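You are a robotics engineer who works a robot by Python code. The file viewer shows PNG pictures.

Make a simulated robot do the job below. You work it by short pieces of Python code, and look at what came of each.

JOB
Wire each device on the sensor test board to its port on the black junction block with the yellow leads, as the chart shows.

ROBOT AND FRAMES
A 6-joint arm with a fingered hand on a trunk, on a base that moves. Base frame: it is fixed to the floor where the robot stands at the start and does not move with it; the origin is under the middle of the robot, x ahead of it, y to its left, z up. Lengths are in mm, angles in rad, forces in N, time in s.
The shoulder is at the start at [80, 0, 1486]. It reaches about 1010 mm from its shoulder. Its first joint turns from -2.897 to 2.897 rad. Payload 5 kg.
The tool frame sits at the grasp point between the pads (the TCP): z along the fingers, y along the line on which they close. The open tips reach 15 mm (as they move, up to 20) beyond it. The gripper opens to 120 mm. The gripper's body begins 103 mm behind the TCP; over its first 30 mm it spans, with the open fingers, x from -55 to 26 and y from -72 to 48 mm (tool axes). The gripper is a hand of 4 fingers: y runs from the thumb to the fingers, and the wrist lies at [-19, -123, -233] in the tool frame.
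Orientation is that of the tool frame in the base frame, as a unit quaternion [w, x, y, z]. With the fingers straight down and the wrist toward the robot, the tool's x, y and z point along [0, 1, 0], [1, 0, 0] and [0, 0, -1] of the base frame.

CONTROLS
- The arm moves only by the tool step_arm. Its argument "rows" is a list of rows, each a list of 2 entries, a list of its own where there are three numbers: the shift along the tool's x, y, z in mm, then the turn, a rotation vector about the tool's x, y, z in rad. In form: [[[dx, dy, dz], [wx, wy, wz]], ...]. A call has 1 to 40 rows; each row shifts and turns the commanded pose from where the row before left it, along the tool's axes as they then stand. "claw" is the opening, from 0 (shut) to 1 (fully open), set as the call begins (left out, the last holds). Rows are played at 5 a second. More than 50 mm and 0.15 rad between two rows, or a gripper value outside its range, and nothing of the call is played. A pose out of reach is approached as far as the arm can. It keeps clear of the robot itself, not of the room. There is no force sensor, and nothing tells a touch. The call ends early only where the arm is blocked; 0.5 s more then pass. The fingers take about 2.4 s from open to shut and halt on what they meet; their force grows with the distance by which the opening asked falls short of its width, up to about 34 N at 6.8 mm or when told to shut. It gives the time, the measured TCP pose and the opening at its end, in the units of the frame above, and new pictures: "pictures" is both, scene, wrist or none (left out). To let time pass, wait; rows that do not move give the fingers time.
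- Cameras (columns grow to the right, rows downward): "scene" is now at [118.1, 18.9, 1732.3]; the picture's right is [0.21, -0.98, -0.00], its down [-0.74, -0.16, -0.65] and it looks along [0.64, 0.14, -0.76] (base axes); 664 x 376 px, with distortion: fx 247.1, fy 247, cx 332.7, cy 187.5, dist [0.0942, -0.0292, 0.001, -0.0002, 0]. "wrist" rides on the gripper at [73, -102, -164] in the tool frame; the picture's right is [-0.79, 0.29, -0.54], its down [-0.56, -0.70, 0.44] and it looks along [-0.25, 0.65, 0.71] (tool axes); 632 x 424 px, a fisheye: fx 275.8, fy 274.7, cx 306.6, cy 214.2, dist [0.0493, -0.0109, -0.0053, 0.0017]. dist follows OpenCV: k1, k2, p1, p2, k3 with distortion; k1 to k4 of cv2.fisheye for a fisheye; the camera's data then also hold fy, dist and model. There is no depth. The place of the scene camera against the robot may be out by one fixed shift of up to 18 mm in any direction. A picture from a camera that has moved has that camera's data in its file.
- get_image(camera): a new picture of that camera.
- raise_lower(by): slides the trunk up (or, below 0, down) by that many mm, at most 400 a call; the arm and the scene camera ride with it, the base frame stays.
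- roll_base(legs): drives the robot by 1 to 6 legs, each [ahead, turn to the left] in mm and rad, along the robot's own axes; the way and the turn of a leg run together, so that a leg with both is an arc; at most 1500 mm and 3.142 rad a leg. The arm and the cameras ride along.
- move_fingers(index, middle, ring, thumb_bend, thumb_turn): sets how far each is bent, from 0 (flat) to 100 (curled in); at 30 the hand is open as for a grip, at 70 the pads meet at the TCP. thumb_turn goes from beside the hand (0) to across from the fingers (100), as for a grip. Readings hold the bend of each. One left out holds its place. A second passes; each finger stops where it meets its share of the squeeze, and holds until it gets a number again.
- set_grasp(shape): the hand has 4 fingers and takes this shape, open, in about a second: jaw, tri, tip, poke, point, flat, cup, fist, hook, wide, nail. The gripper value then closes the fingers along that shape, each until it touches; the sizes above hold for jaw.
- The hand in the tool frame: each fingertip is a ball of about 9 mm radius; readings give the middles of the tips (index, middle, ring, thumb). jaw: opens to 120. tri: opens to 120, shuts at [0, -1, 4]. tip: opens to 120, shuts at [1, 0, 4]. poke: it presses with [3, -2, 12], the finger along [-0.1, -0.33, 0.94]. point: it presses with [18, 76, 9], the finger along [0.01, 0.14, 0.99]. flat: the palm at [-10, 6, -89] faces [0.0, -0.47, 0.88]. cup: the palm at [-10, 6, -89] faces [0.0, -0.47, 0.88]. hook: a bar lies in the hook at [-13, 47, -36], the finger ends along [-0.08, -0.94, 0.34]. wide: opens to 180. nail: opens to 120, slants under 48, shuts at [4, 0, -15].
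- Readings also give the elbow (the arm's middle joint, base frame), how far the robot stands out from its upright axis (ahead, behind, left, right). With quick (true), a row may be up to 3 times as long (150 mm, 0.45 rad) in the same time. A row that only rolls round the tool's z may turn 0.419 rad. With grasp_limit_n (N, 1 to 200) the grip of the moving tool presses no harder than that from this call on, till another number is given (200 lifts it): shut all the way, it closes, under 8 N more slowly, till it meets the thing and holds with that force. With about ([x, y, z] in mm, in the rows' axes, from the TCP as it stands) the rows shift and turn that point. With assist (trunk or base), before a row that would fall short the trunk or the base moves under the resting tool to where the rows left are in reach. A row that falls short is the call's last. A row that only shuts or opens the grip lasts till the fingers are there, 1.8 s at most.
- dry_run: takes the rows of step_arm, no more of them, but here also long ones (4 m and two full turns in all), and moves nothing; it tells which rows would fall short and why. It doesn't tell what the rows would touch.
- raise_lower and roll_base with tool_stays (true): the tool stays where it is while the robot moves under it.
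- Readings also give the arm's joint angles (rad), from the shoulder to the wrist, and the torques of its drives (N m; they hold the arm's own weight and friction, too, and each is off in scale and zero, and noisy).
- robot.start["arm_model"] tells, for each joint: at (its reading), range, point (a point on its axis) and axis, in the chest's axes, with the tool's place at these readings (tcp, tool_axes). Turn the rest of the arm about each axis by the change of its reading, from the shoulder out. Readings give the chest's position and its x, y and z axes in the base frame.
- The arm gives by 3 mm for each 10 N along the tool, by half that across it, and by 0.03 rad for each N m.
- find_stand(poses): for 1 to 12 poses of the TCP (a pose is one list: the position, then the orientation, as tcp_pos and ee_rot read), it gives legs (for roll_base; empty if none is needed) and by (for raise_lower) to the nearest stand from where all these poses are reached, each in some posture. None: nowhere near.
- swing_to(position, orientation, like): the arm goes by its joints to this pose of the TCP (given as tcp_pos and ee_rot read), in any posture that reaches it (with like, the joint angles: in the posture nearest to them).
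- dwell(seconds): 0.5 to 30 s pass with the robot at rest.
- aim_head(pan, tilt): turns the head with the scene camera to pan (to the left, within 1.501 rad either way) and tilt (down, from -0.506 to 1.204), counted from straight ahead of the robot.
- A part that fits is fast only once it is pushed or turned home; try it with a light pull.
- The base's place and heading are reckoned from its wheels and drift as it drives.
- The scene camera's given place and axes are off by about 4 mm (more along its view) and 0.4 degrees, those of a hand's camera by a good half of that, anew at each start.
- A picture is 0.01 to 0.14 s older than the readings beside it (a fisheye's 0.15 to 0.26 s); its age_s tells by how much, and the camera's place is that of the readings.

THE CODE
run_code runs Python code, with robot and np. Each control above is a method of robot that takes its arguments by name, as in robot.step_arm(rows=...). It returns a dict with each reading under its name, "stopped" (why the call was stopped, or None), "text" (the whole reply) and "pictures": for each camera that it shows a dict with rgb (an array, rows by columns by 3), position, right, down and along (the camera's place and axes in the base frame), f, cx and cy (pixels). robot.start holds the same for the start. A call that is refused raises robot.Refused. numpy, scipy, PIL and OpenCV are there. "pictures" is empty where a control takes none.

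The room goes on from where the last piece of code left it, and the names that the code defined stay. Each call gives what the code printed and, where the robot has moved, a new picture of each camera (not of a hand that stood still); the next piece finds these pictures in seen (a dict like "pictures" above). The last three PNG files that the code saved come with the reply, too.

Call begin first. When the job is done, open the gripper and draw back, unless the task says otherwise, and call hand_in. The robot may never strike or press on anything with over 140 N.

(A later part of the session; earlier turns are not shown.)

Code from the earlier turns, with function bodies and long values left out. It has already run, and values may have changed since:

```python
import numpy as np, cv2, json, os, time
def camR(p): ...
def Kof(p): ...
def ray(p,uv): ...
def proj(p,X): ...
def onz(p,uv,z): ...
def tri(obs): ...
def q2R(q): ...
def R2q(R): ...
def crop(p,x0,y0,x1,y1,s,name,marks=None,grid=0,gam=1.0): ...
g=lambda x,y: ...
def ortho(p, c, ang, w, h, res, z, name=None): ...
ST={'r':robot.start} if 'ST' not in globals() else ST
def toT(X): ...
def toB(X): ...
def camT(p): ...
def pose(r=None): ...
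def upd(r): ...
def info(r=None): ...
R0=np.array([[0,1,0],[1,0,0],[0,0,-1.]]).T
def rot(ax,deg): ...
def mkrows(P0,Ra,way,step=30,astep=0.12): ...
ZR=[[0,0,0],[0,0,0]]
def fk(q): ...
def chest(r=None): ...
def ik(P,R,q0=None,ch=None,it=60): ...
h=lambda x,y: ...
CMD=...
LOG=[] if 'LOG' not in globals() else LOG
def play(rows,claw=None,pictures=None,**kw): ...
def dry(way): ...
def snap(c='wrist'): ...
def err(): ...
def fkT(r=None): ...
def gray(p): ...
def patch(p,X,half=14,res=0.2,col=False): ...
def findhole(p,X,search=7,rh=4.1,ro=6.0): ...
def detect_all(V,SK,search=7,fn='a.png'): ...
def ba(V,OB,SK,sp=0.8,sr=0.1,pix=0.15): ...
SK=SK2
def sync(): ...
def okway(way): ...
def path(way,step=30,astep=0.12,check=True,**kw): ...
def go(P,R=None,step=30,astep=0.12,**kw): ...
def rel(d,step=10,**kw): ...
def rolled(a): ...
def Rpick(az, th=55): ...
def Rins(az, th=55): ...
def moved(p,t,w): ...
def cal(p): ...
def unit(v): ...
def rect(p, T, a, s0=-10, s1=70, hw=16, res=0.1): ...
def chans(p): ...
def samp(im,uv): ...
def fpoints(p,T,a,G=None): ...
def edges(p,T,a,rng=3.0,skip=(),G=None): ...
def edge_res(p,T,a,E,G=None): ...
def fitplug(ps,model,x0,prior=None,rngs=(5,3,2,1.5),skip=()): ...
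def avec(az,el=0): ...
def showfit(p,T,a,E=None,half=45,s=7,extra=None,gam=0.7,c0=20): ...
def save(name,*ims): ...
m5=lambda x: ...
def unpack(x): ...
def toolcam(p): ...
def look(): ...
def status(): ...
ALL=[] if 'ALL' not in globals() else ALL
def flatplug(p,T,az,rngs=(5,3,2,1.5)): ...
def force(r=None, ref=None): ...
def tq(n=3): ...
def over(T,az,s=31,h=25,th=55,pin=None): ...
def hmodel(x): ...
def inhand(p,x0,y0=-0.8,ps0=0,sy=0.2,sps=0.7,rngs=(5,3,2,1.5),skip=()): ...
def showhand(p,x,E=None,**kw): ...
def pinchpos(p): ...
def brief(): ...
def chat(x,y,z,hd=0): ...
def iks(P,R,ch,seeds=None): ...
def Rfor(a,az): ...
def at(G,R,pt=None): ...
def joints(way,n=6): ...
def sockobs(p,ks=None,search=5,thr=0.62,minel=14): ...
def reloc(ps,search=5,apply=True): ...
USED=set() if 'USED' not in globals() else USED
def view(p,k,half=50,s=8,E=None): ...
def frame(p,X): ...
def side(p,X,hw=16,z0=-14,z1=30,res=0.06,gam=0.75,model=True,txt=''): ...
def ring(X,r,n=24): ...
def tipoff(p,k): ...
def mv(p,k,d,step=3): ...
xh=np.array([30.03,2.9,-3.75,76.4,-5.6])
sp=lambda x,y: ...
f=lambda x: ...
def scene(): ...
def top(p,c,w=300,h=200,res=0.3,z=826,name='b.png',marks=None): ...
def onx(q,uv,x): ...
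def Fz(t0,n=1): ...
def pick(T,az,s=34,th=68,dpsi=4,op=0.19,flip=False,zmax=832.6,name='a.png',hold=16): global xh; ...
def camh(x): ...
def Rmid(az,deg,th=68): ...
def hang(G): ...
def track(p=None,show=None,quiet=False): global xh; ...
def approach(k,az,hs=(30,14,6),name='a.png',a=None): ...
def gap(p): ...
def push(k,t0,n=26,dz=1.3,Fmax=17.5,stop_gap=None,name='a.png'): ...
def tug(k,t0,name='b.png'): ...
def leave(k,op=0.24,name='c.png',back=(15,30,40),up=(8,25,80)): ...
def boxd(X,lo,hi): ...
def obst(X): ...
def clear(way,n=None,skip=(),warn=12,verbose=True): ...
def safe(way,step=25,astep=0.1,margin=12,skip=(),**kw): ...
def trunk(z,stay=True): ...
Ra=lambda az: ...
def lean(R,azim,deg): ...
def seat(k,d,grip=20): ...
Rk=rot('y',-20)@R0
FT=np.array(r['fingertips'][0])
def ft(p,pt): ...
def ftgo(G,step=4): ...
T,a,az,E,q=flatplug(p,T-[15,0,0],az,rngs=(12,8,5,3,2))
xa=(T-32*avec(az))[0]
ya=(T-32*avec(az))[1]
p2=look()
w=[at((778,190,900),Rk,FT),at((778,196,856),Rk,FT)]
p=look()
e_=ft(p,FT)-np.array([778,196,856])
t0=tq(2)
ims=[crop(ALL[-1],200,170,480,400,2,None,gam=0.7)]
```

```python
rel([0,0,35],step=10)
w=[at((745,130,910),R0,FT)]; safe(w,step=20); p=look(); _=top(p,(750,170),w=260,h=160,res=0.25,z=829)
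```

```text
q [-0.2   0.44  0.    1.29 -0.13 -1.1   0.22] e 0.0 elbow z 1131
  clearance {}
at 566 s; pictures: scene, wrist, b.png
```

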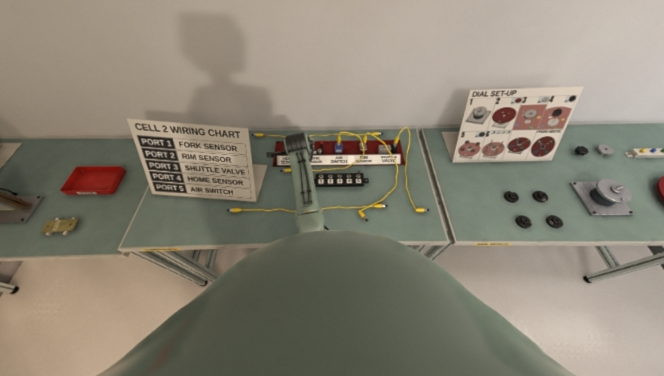

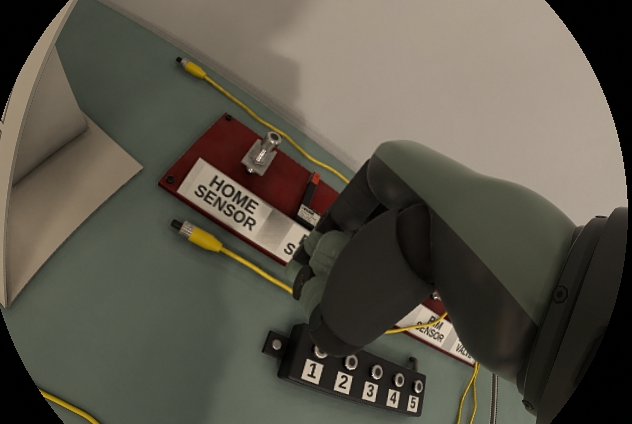

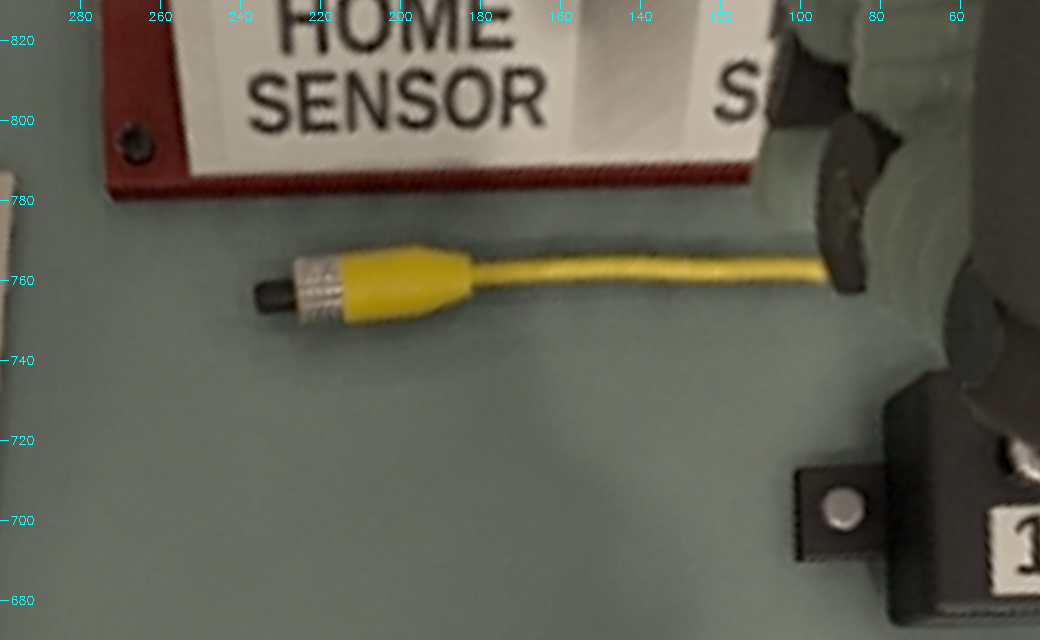

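```python
T,a,az,E,q=flatplug(p,(756,237),97); print(T,az,q)
upd(robot.set_grasp(shape='tip')); play([ZR],claw=0.19,grasp_limit_n=5)
TP=np.array([0.8,0,4.3]); Rt=Rpick(az,82); G=T-32*avec(az)
w=[at((G[0],G[1],880),Rt,TP),at((G[0],G[1],850),Rt,TP)]; safe(w,step=12,margin=3)
p=look(); T,a,az,E,q=flatplug(p,T,az); d=T-32*avec(az)-ft(p,TP); print(T,az,q,d,brief())
rel([d[0],d[1],0]); rel([0,0,840-ft(p,TP)[2]],step=4); t0=tq(3)
for i in range(9):
    rel([0,0,-1.4]); F=Fz(t0,2); p=look(); print(ft(p,TP),F)
    if F[2]>1.7 or np.linalg.norm(F)>4: break
save('a.png',showfit(p,T,a,half=60,s=5))
```

```text
[755.185 236.09  829.6  ] 95.47741150543912 (88, 0.1)
  q [-0.24  0.53  0.    1.04  0.03 -0.91  0.19] e 0.0 elbow z 1151
  q [-0.24  0.55  0.    0.92  0.03 -0.81  0.18] e 0.0 elbow z 1155
  clearance {'strip': (24.5, 'ipip', 1), 'home': (27.0, 'knuckI', 1), 'board': (47.9, 'rpip', 1), 'table': (48.3, 'thumbIP', 1), 'chart': (59.5, 'cam', 1)}
[756.393 236.855 829.6  ] 95.79696243363811 (66, 0.11) [  3.154  -0.448 -21.891] open 23.1 idx [0.6, 20.0, 5.0] thumb [1.1, -21.3, 1.4]
[760.242 205.659 838.404] [-1.045 -0.126  1.24 ]
[759.579 205.39  837.218] [-0.308 -0.009 -0.011]
[758.723 205.116 835.663] [-0.331  0.063  0.352]
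[759.594 205.431 833.586] [-0.384 -0.136  0.205]
[759.612 205.983 832.732] [-0.91  -0.011  0.633]
[759.137 205.88  832.616] [-1.4   -0.434  1.727]
at 581 s; pictures: scene, wrist, a.png
```

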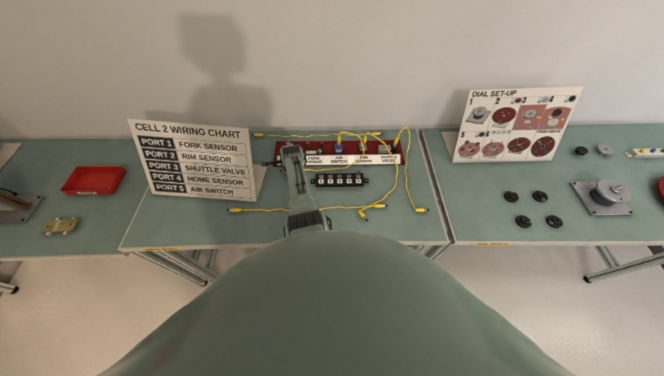

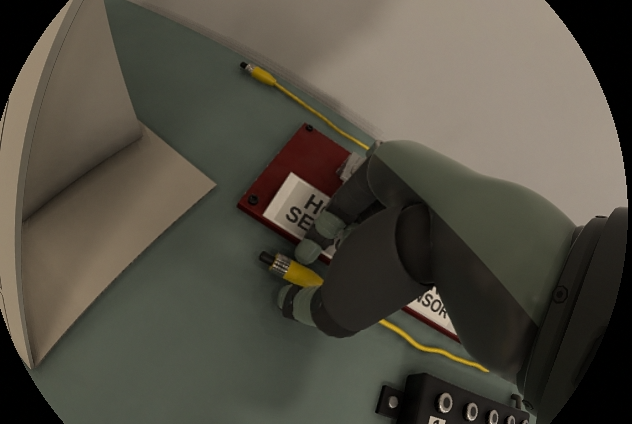

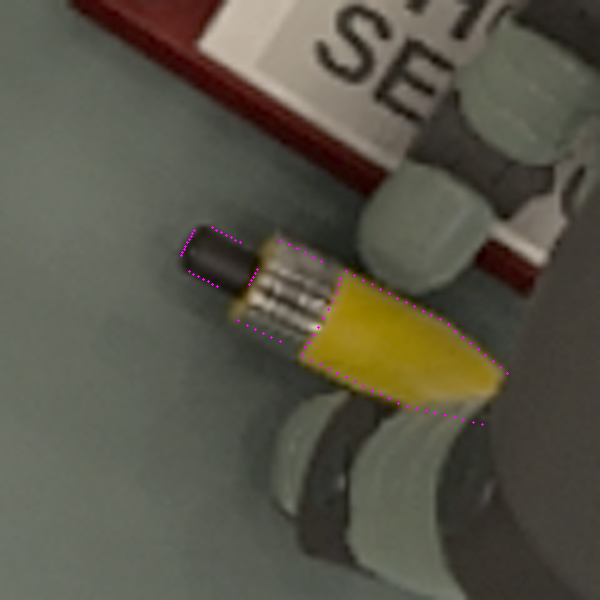

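```python
play([ZR]*2,claw=0.14,grasp_limit_n=4); play([ZR]*4,claw=0.06); print(brief()); rel([0,0,3],step=1.5); print(brief())
z_=(CMD[0]+CMD[1]@TP)[2]
w=[at((725,200,z_),Rpick(102,82),TP),at((665,180,z_),Rpick(118,82),TP)]; clear(w); path(w[:1],step=5,astep=0.03); print(brief()); p=look(); i1=crop(p,200,170,440,400,2,None,gam=0.7)
path(w[1:],step=6,astep=0.03); print(brief()); p=look(); save('a.png',i1,crop(p,200,170,440,400,2,None,gam=0.7))
```

```text
open 8.9 idx [2.1, 12.9, 4.4] thumb [0.0, -16.2, 3.8]
open 8.8 idx [2.1, 12.9, 4.4] thumb [0.0, -16.2, 3.8]
  q [-0.22  0.46  0.    1.02  0.14 -0.83  0.  ] e 0.0 elbow z 1135
  q [-0.15  0.33  0.    1.22  0.37 -0.99 -0.41] e 0.0 elbow z 1110
  clearance {'strip': (12.6, 'ipip', 0), 'table': (31.4, 'thumbIP', 0), 'board': (31.6, 'rpip', 0), 'home': (38.9, 'knuckI', 0)}
open 8.8 idx [2.1, 12.9, 4.4] thumb [0.0, -16.2, 3.8]
open 8.8 idx [2.1, 12.9, 4.4] thumb [0.0, -16.2, 3.8]
at 590 s; pictures: scene, wrist, a.png
```

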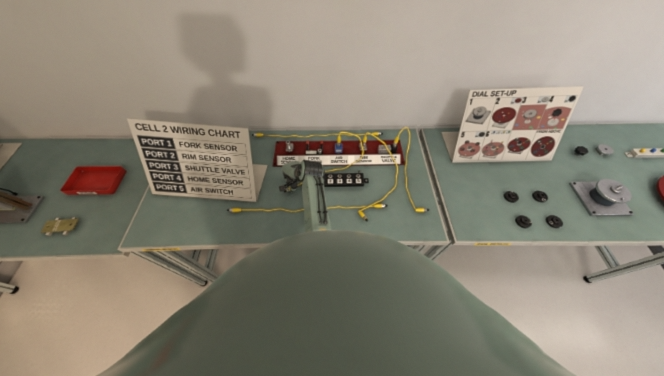

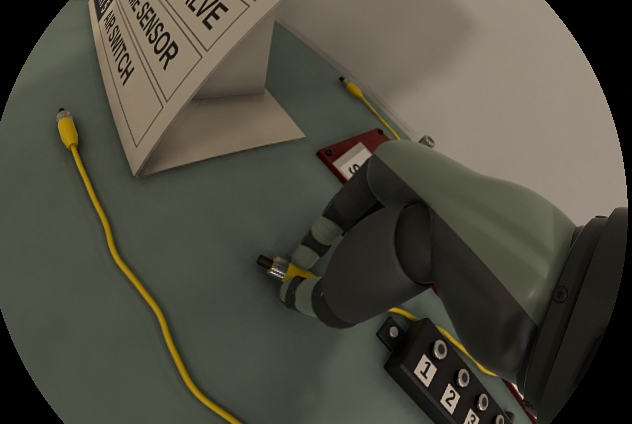

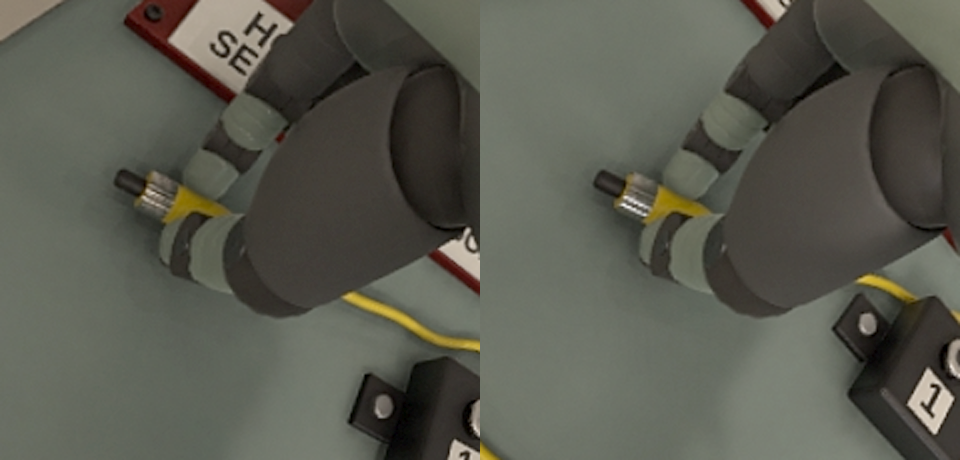

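```python
path([at((645,165,z_),Rpick(125,82),TP)],step=6,astep=0.03); rel([0,0,-2.5]); play([ZR]*4,claw=0.25); rel([0,0,45],step=8); robot.dwell(seconds=2)
p=look(); _=top(p,(690,170),w=260,h=200,res=0.25,z=829)
```

```text
at 597 s; pictures: scene, wrist, b.png
```

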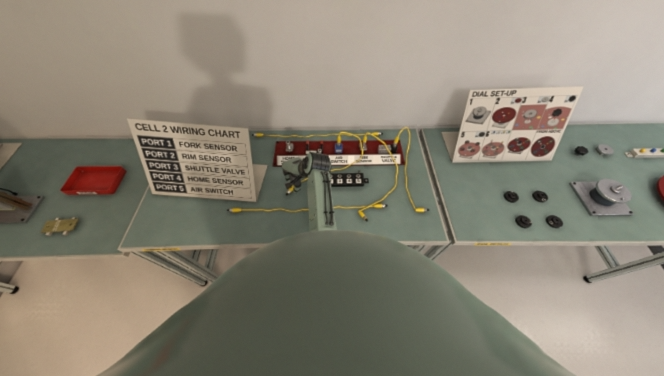

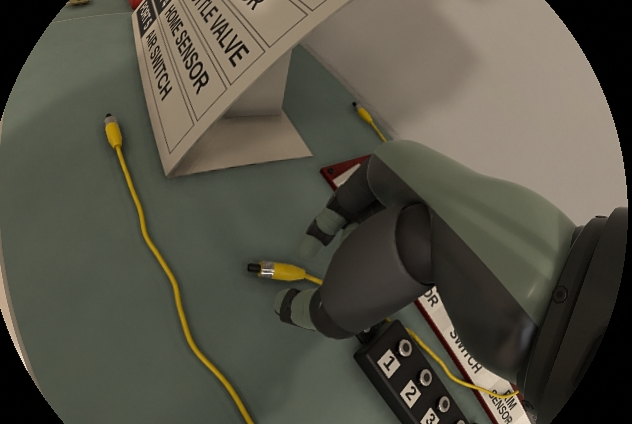

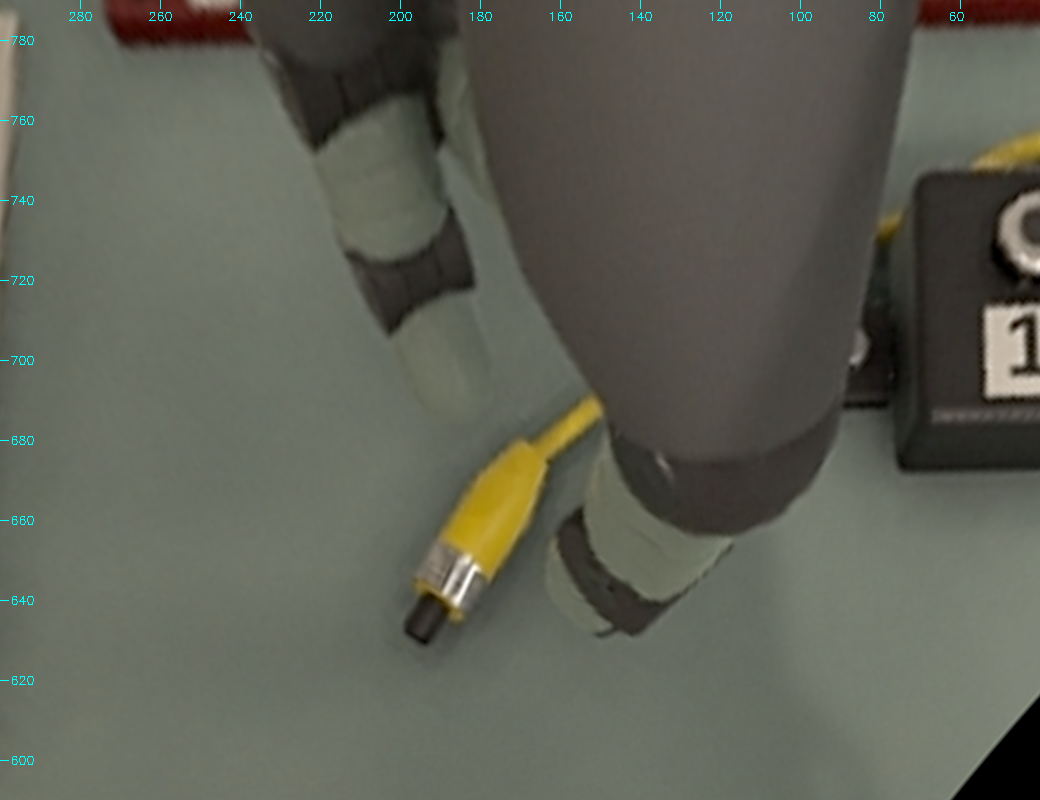

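```python
T,a,az,E,q=flatplug(p,(632,195),147); print(T,az,q)
rel([0,0,15]); upd(robot.set_grasp(shape='nail')); play([ZR],claw=0.19)
G=T-34*avec(az); w=[at((G[0],G[1],875),Rpick(az+4,65))]; clear(w+[at((G[0],G[1],830),Rpick(az+4,65))]); path(w,step=12)
pick(T,az,th=65,dpsi=4)
```

```text
[630.545 196.258 829.6  ] 146.77469836816724 (87, 0.1)
  q [-0.03  0.81  0.    0.36  0.81 -1.27 -1.18] e 0.0 elbow z 1230
  q [-0.03  0.73  0.    0.43  0.78 -1.25 -1.17] e 0.085 elbow z 1263
  clearance {'table': (-0.6, 'rpip', 1), 'board': (40.6, 'knuckR', 1), 'block': (40.9, 'palm2', 1), 'p1': (47.4, 'palm2', 1), 'strip': (55.9, 'knuckR', 1)}
DRY: would fall short: row 1 (row 1: the arm is stretched; short by 20.0 mm and 0.0 rad; the last pose is in reach with the trunk moved by -150.0 mm; with assist the robot looks for a place from which the rows are in reach)
fingertips at the last pose, as now bent (base frame): [[826.0, 272.0, 847.0], [853.0, 243.0, 877.0], [876.0, 234.0, 877.0], [822.0, 229.0, 849.0]]
Traceback (most recent call last):
  File "code90", line 5, in <module>
    pick(T,az,th=65,dpsi=4)
    ~~~~^^^^^^^^^^^^^^^^^^^
RuntimeError: not in reach
at 604 s; pictures: scene, wrist
```

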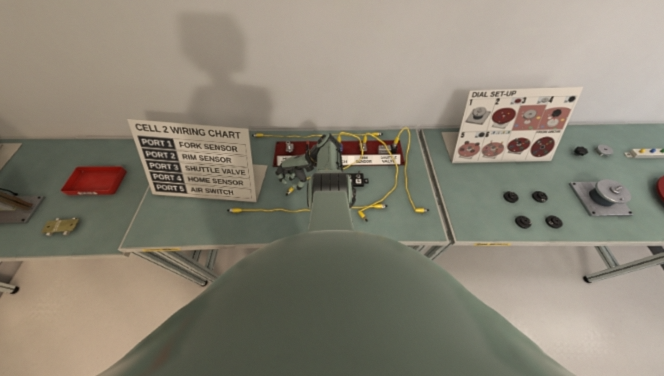

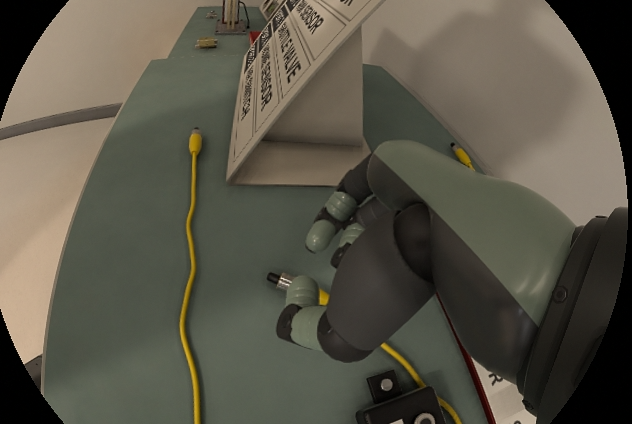

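```python
trunk(1395); clear([at((G[0],G[1],830),Rpick(az+4,65))])
pick(T,az,th=65,dpsi=4)
```

```text
trunk 1396.0
  q [-0.03  0.7   0.    0.71  0.77 -1.44 -1.  ] e 0.0 elbow z 1109
  clearance {'table': (-0.6, 'rpip', 0), 'board': (40.6, 'knuckR', 0), 'block': (40.9, 'palm2', 0), 'p1': (47.4, 'palm2', 0), 'strip': (55.9, 'knuckR', 0)}
plug [631.942 196.582 829.6  ] 146.61251309103807 (70, 0.1) [  2.421  -2.333 -17.127]
touch 6 [-0.793 -0.228  3.586] contact z 831.2 [660.97  177.868 830.556] open 23.7 idx [3.7, 20.5, -15.1] thumb [2.6, -22.5, -16.1]
hand [35.006  2.558 -3.053 65.129 -3.076] (74, 0.19) tip [628.379 191.094 835.629] axis [-0.897  0.442 -0.001] camh 31 open 8.4 idx [4.9, 12.6, -15.1] thumb [3.6, -16.2, -17.0]
hand [35.007  2.605 -3.021 65.171 -3.097] (74, 0.2) tip [628.386 191.112 835.608] axis [-0.897  0.442 -0.001] camh 31 open 8.4 idx [4.9, 12.6, -15.1] thumb [3.6, -16.2, -17.0]
at 620 s; pictures: scene, wrist, a.png
```

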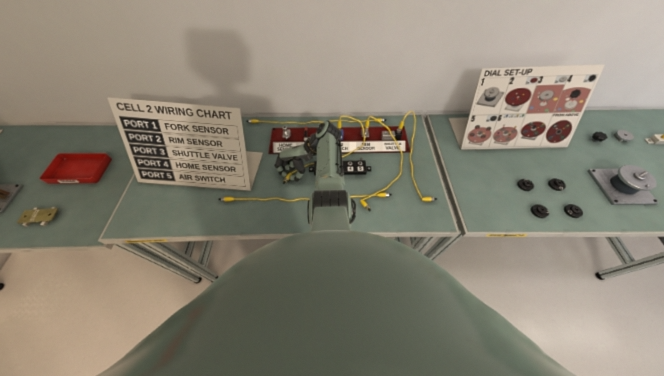

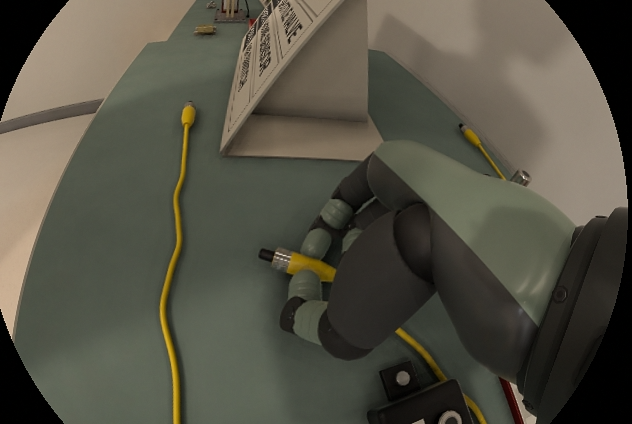

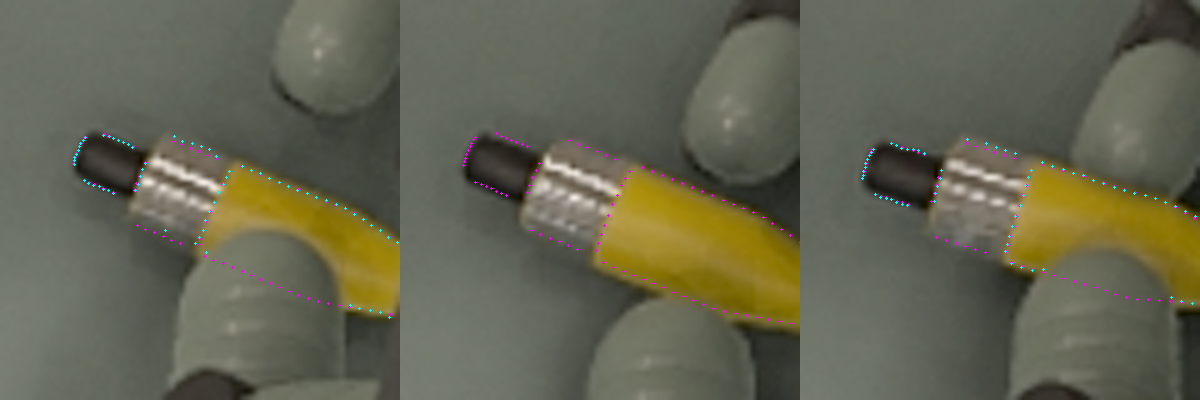

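```python
T,a=hmodel(xh); Ra=lambda az:Rfor(a,az)
rel([0,0,40],step=10); trunk(1450)
w=[at((650,120,960),Rmid(130,10,65)),at((650,-30,1060),Rmid(112,40,65)),at((650,-200,1060),Ra(102),T),at((670,-310,1030),Ra(98),T)]
safe(w,step=16,astep=0.08); p,E=track(); ps=[p]
S=scene(); crop(S,300,80,480,240,5,'b.png')
```

```text
trunk 1447.8
  q [ 0.04  0.4   0.    1.5   0.59 -1.53 -0.55] e 0.0 elbow z 1088
  q [ 0.1   0.34  0.    1.97  0.1  -1.62 -0.53] e 0.0 elbow z 1076
  q [ 0.1   0.16  0.    1.97 -0.63 -1.02 -0.7 ] e 0.0 elbow z 1052
  q [ 0.31  0.25  0.    1.76 -0.55 -0.85 -0.74] e 0.0 elbow z 1062
  clearance {}
hand [35.086  3.535 -3.694 64.256 -0.803] (65, 0.11) tip [ 672.745 -312.691 1032.17 ] axis [ 0.043 -0.011 -0.999] camh 37 open 6.4 idx [4.9, 11.3, -13.6] thumb [3.2, -16.5, -15.6]
at 631 s; pictures: scene, wrist, b.png
```

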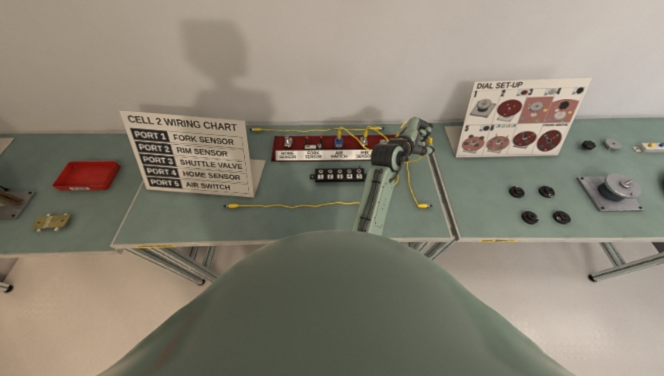

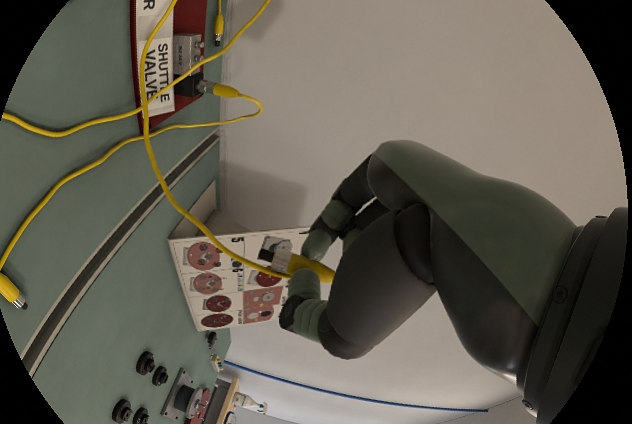

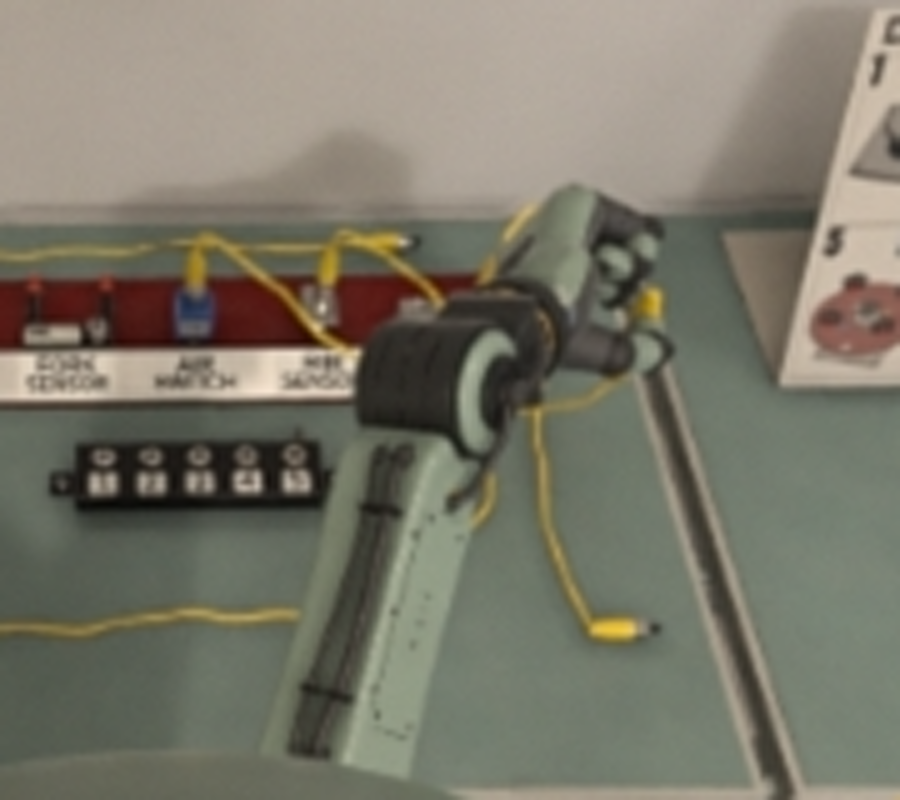

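```python
k='p5'; T,a=hmodel(xh)
w=[at((670,-290,920),Ra(100),T),at((700,-180,915),Ra(103),T),at(SK[k]+[0,0,55],Ra(105),T)]
clear(w+[at(SK[k]+[0,0,-16],Ra(105),T)],skip=(k,))
ps=[]
for w_ in w: path([w_],step=12,astep=0.04); p,E=track(); ps.append(p)
reloc(ps,apply=False)
S=scene(); crop(S,300,80,480,240,5,'b.png')
```

```text
q [ 0.28  0.19  0.    1.53 -0.69 -0.65 -0.55] e 0.0 elbow z 1055
  q [ 0.05  0.2   0.    1.5  -0.88 -0.76 -0.33] e 0.0 elbow z 1056
  q [-0.09  0.23  0.    1.44 -0.98 -0.82 -0.2 ] e 0.0 elbow z 1060
  q [-0.09  0.25  0.    1.19 -1.19 -0.72  0.08] e 0.0 elbow z 1063
  clearance {'block': (16.7, 'thumbIP', 3), 'table': (28.9, 'cam', 3), 'p3': (31.0, 'palm', 3), 'p4': (32.9, 'knuckI', 3), 'p2': (40.9, 'palm', 3), 'strip': (41.2, 'ipip', 3), 'board': (44.7, 'ipip', 3)}
hand [35.051  3.292 -3.966 64.989 -1.634] (68, 0.19) tip [ 671.72  -289.716  918.995] axis [-0.019  0.005 -1.   ] camh 34 open 6.4 idx [4.9, 11.3, -13.6] thumb [3.2, -16.5, -15.6]
hand [35.112  3.35  -3.889 65.185 -2.008] (67, 0.19) tip [ 697.847 -179.398  912.654] axis [-0.024  0.011 -1.   ] camh 33 open 6.3 idx [4.9, 11.3, -13.6] thumb [3.2, -16.5, -15.6]
hand [35.744  3.585 -3.81  73.695 -6.872] (61, 0.29) tip [ 708.703 -101.956  905.378] axis [-0.143  0.126 -0.982] camh 1 open 6.3 idx [4.9, 11.3, -13.6] thumb [3.2, -16.5, -15.6]
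reloc [-0.773  1.713  0.665  0.632] [['p4', 'p5'], ['p2', 'p3', 'p4']] res 0.25
at 638 s; pictures: scene, wrist, b.png
```

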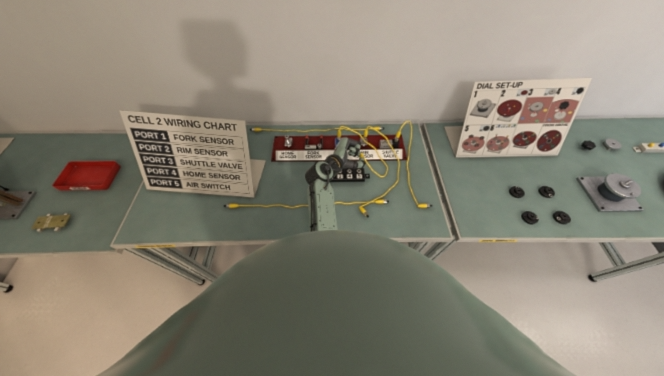

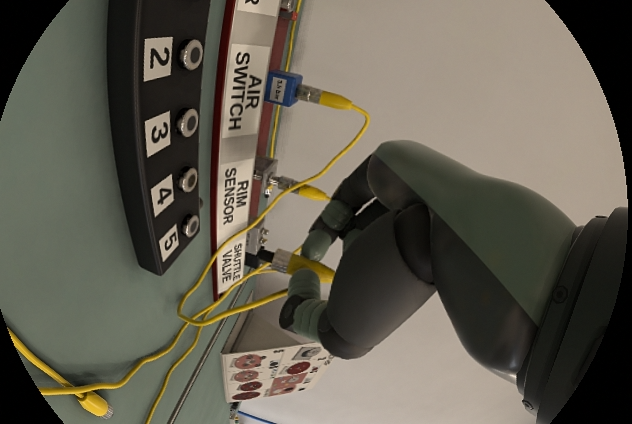

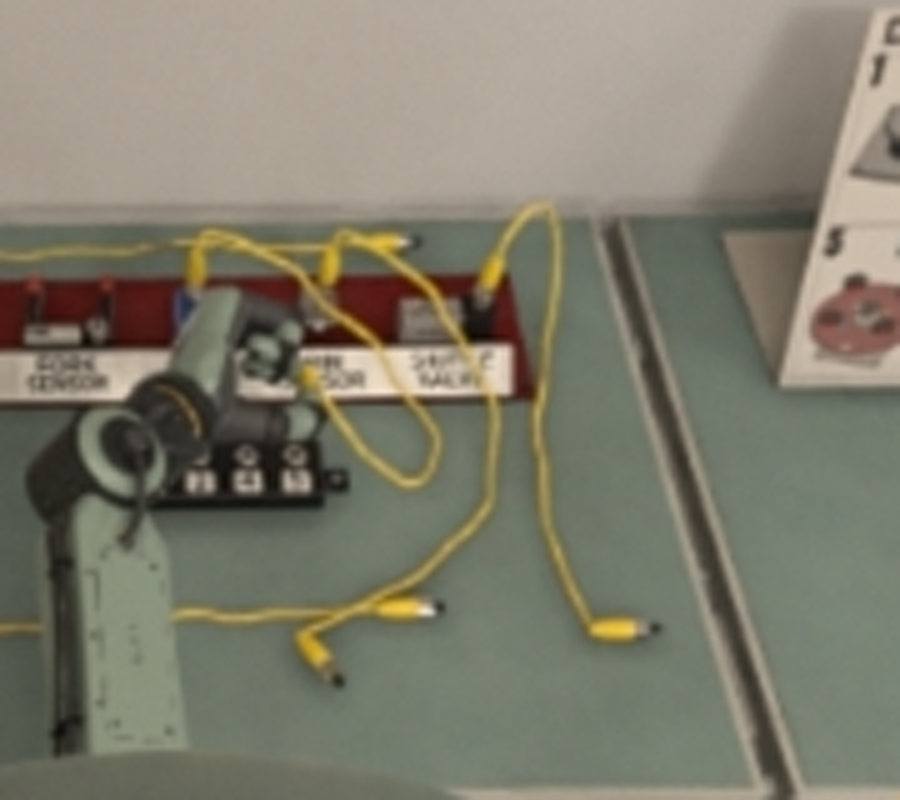

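```python
xh=np.array([35.08,3.32,-3.93,65.1,-1.8]); p=ps[-1]
save('b.png',showhand(ps[1],xh,half=40,s=7),showhand(p,xh,half=40,s=7))
print({k_:(round(v[1],2),v[2][:2].round(1).tolist()) for k_,v in sockobs(p,[n for n in SK if n not in USED],search=5,thr=0.3).items()})
```

```text
{'p2': (0.87, [-0.2, 1.0]), 'p3': (0.81, [0.6, 0.6]), 'p4': (0.83, [1.0, 0.2]), 'p5': (0.6, [1.0, 0.2])}
at 638 s; pictures: b.png
```

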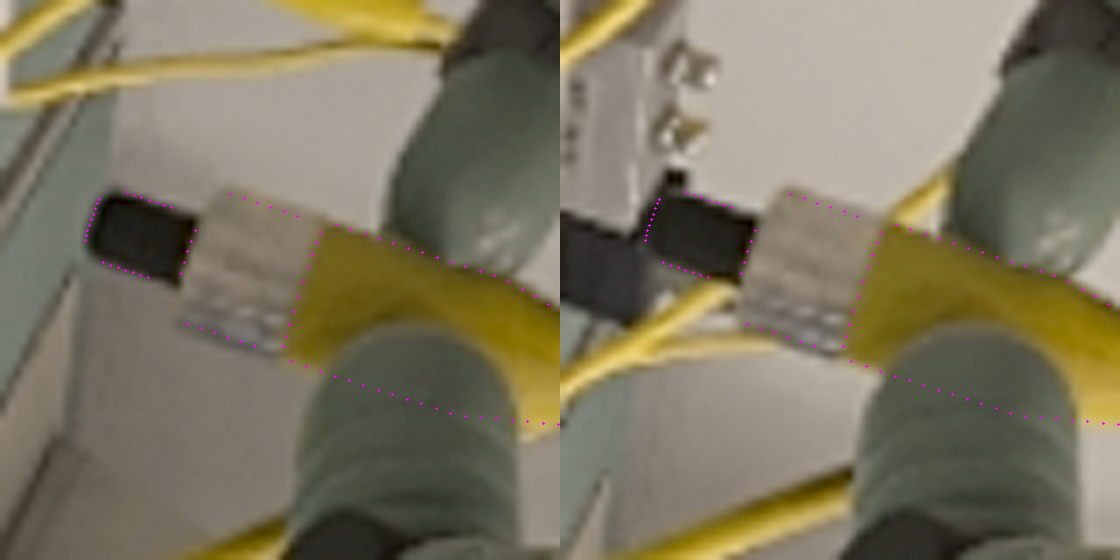

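```python
lib21 = r'''
def approach(k,az,hs=(30,16,6),name='a.png',fit=False):
    ims=[]; hist=[]
    p=look()
    if fit: track(p,quiet=True)
    T,a=hmodel(xh); Rn=Rfor(a,az)@p['R'].T@CMD[1]
    go(*at(CMD[0]+CMD[1]@T,Rn,T),step=6,astep=0.03,check=False); p=look()
    def est(p):
        hist.append(p['P']+p['R']@T-SK[k]-CMD[0]); d=np.mean(hist[-4:],0)+CMD[0]; er,el=frame(p,SK[k]); return np.array([d@er,d@el,d[2]])
    o=est(p)
    for h in hs:
        mv(p,k,[-o[0],-o[1],0],4); mv(p,k,[0,0,h-o[2]],5); p=look(); o=est(p); print('   off',*tipoff(p,k),'mean',o,brief())
        ims.append(side(p,SK[k],z0=-12,z1=max(34,h+16),res=0.07 if h<=18 else 0.07*(h+28)/46,hw=14)[:657])
    H=min(i.shape[0] for i in ims); save(name,*[i[-H:] for i in ims]); return p
'''
open('lib21.py','w').write(lib21); exec(lib21)
p=approach(k,105)
```

```text
off [-0.218 -0.669 29.612] [-0.241 -0.177] mean [-0.109 -0.335 29.806] open 6.3 idx [4.9, 11.3, -13.6] thumb [3.2, -16.5, -15.6]
   off [ 1.546 -0.672 16.248] [-0.282 -0.191] mean [ 0.515 -0.224 16.083] open 6.3 idx [4.9, 11.3, -13.6] thumb [3.2, -16.5, -15.6]
   off [-0.104  1.975  6.979] [-0.293 -0.273] mean [-0.026  0.494  6.245] open 6.3 idx [4.9, 11.3, -13.6] thumb [3.2, -16.5, -15.6]
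at 643 s; pictures: scene, wrist, a.png
```

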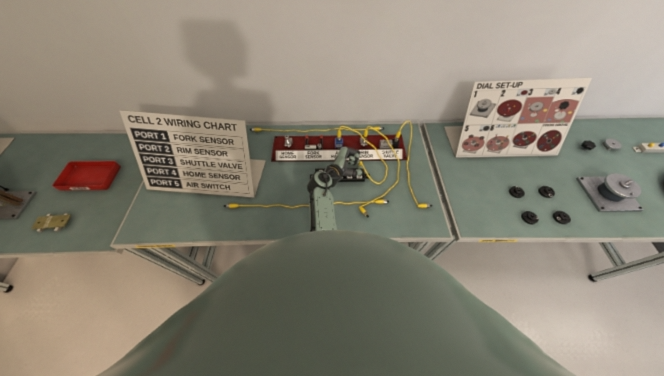

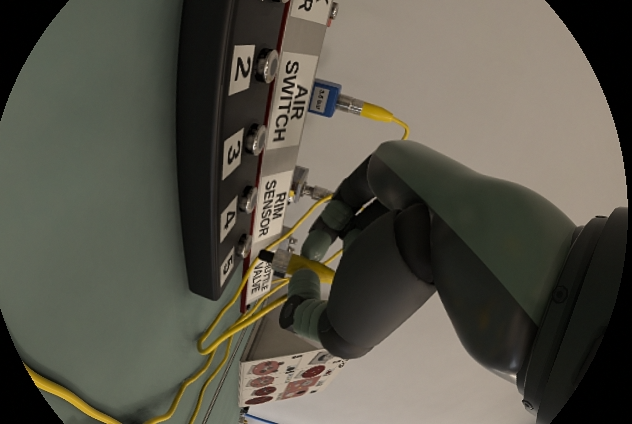

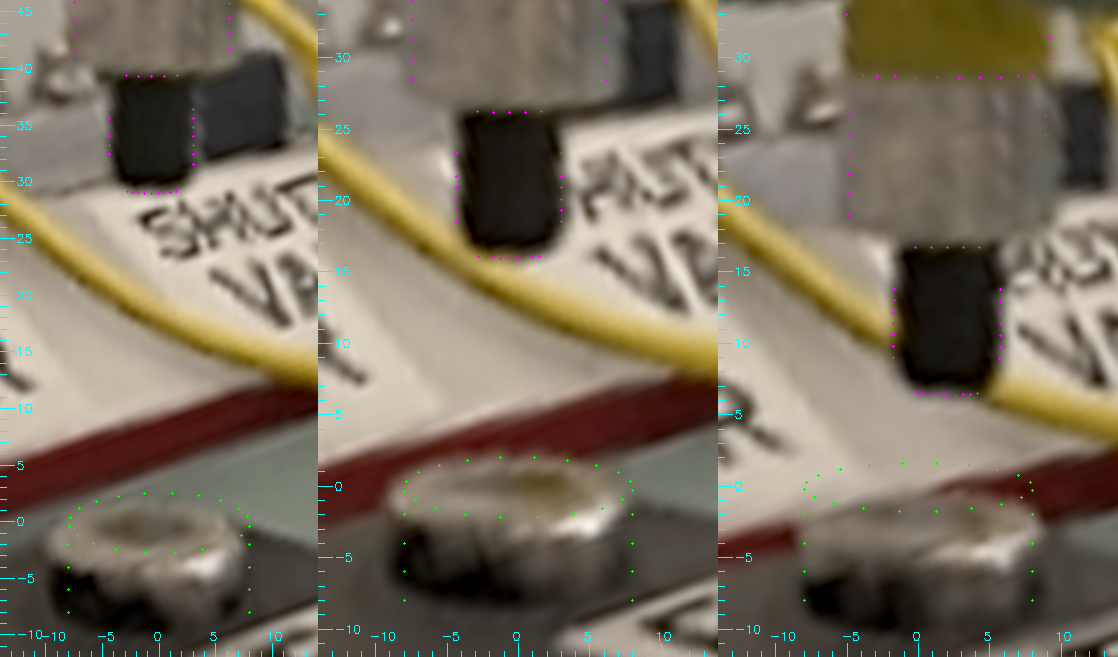

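```python
mv(p,k,[0,-1.7,-3]); p=look(); i1=side(p,SK[k],z0=-12,z1=24,res=0.05,hw=14); print(tipoff(p,k))
mv(p,k,[0,0,-2.5]); p=look(); print(tipoff(p,k)); save('a.png',i1,side(p,SK[k],z0=-12,z1=24,res=0.05,hw=14))
```

```text
(array([-0.416, -1.415,  1.926]), array([-0.297, -0.199]))
(array([-0.287, -1.613, -0.054]), array([-0.316, -0.197]))
at 645 s; pictures: scene, wrist, a.png
```

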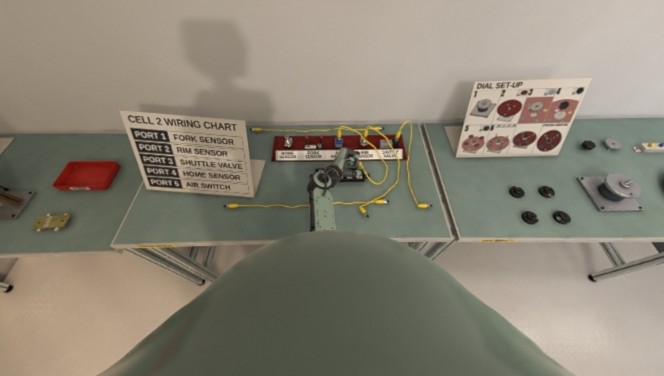

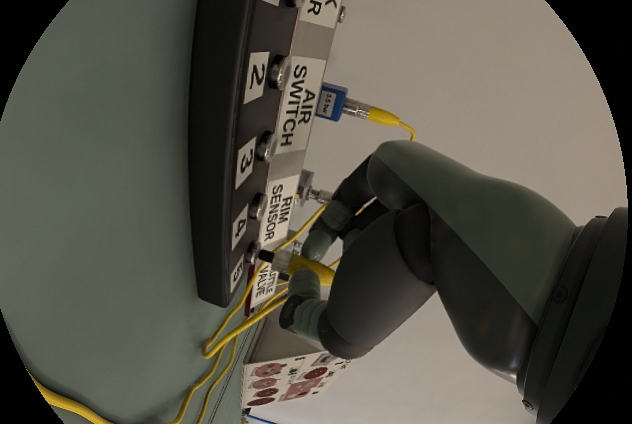

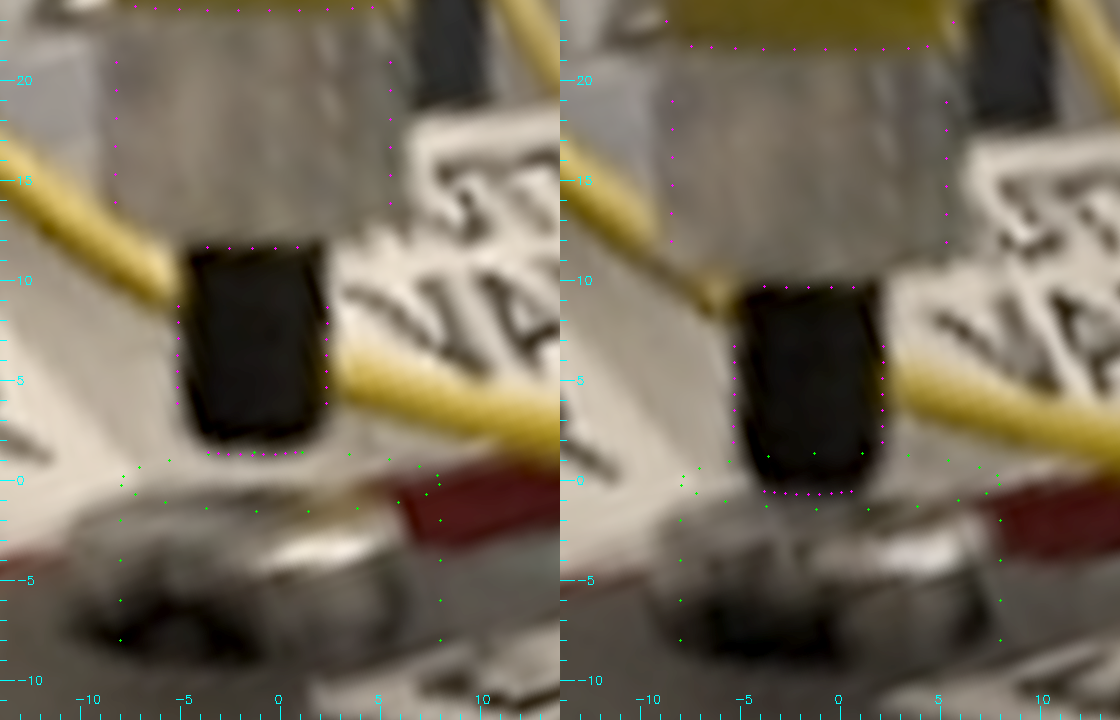

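```python
ok=seat(k,[0.3,0.5,0])
```

```text
0 [ 0.3 -2.2 -0.6] F [ 0.2 -0.   1.2] gap 9.5 6.3
1 [-0.9 -2.1 -1.9] F [-1.5 -0.4  3.1] gap 8.7 6.3
2 [ 0.6 -1.  -3.4] F [ 0.6 -1.5  3. ] gap 8.7 5.3
3 [-0.1 -1.4 -4.4] F [ 1.5 -0.9  3.6] gap 7.0 5.4
0 [ 1.4 -1.7 -4. ] F [ 5.3 -3.8  4.5] gap 6.2 5.0
1 [ 1.2 -3.2 -5.1] F [ 3.7 -3.   5.5] gap 5.9 4.9
2 [ 1.3 -3.2 -5.1] F [ 3.6 -4.6  6.5] gap 5.7 4.9
3 [ 0.7 -3.4 -5.2] F [ 4.  -4.4  7.1] gap 5.8 5.0
4 [ 0.4 -3.7 -5.6] F [ 4.5 -3.6  8.6] gap 6.1 5.0
5 [ 0.8 -2.8 -8.3] F [ 3.8 -3.5 10.3] gap 6.0 5.0
6 [ 0.9 -2.9 -8.3] F [ 3.1 -3.  11.5] gap 5.5 5.0
7 [ 1.6 -3.  -9. ] F [ 3.6 -3.2 11.2] gap 6.0 5.0
8 [ 1.8 -3.2 -9.5] F [ 1.8 -1.3 12.7] gap 6.0 5.1
9 [  1.6  -3.  -11.9] F [-0.1 -0.2 14.2] gap 5.4 4.8
10 [  1.7  -2.2 -12.4] F [ 2.8 -2.  14.7] gap 5.5 5.1
11 [  1.4  -3.6 -14.9] F [ 1.9 -0.6 13.8] gap 6.1 5.2
12 [  1.4  -3.6 -14.9] F [ 0.5 -0.5 14.3] gap 5.0 5.2
13 [  1.1  -3.2 -16.4] F [ 3.3 -0.8 14. ] gap 5.9 5.2
14 [  1.1  -3.  -16.6] F [ 1.4 -1.8 16.1] gap 6.1 5.2
15 [  1.8  -2.4 -18.8] F [ 3.6 -2.3 14. ] gap 2.5 5.2
16 [  1.8  -2.5 -19.1] F [ 1.2  0.9 16.1] gap 4.1 5.2
17 [  1.2  -2.3 -21. ] F [ 1.9 -0.4 14.6] gap 5.0 5.2
18 [  1.1  -2.2 -22.1] F [-0.1  0.4 15.9] gap 7.7 5.2
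19 [  1.2  -2.1 -22.4] F [-0.2  0.3 16.5] gap 9.4 5.2
NOT ENTERING
home False
at 659 s; pictures: scene, wrist, a.png
```

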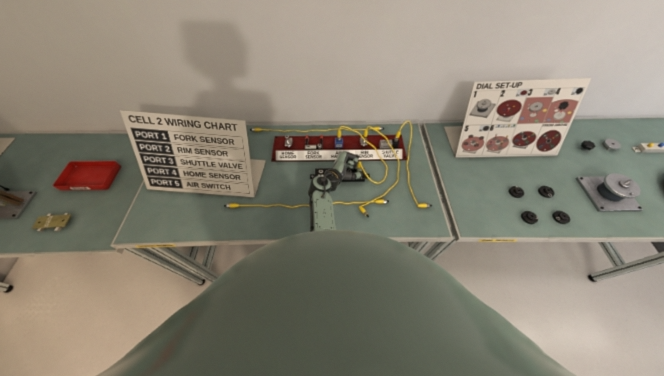

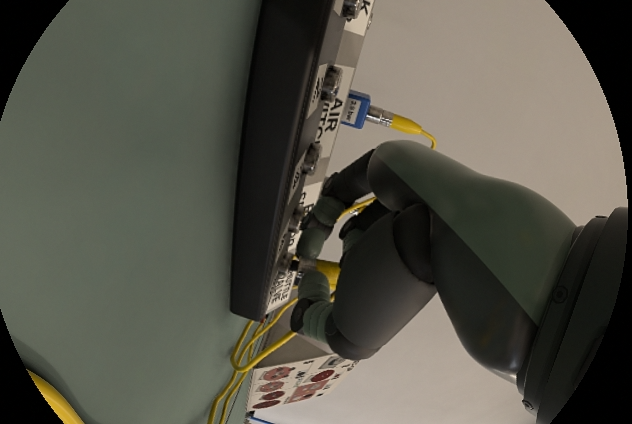

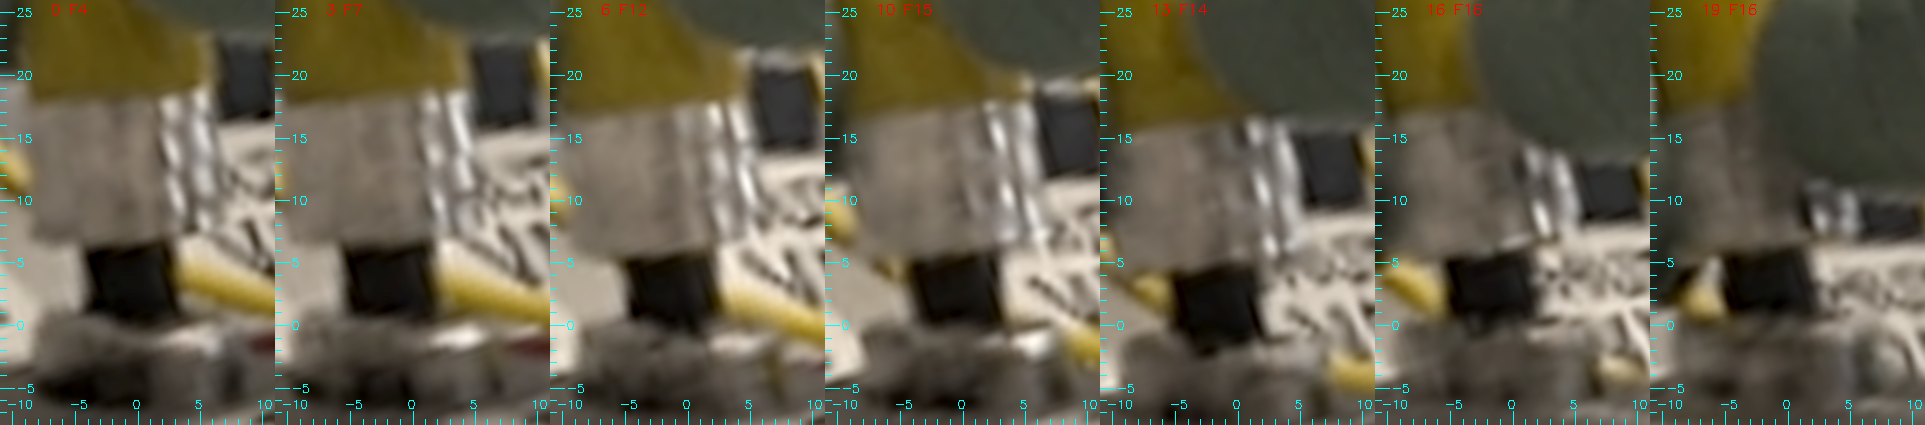

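```python
t0=ST.get('t0',t0) if False else t0
t0=np.mean([LOG[i][2]['joint torques'] for i in range(len(LOG)-28,len(LOG)-25)],0)
ims=[]
for dz in (4,4,3,3):
    mv(p,k,[0,0,dz]); p=look(); F=force(ref=t0); print(F,brief(),tipoff(p,k)[0])
    ims.append(side(p,SK[k],hw=20,z0=-10,z1=45,res=0.09,model=None,gam=0.6))
save('a.png',*ims)
```

```text
[ 1.852 -0.973 10.944] open 5.1 idx [9.2, 10.9, -13.9] thumb [-3.1, -15.2, -17.1] [  1.138  -1.777 -22.48 ]
[1.568 0.139 3.012] open 5.5 idx [9.3, 10.3, -14.0] thumb [-2.2, -15.2, -17.4] [  1.81   -1.812 -22.417]
[ 2.42   0.211 -2.919] open 5.4 idx [5.4, 10.9, -13.8] thumb [-0.9, -14.9, -16.7] [  0.619  -1.724 -21.252]
[ 0.419  1.547 -5.056] open 4.5 idx [5.3, 9.9, -14.3] thumb [0.4, -15.9, -16.8] [  0.054  -1.982 -19.593]
at 661 s; pictures: scene, wrist, a.png
```

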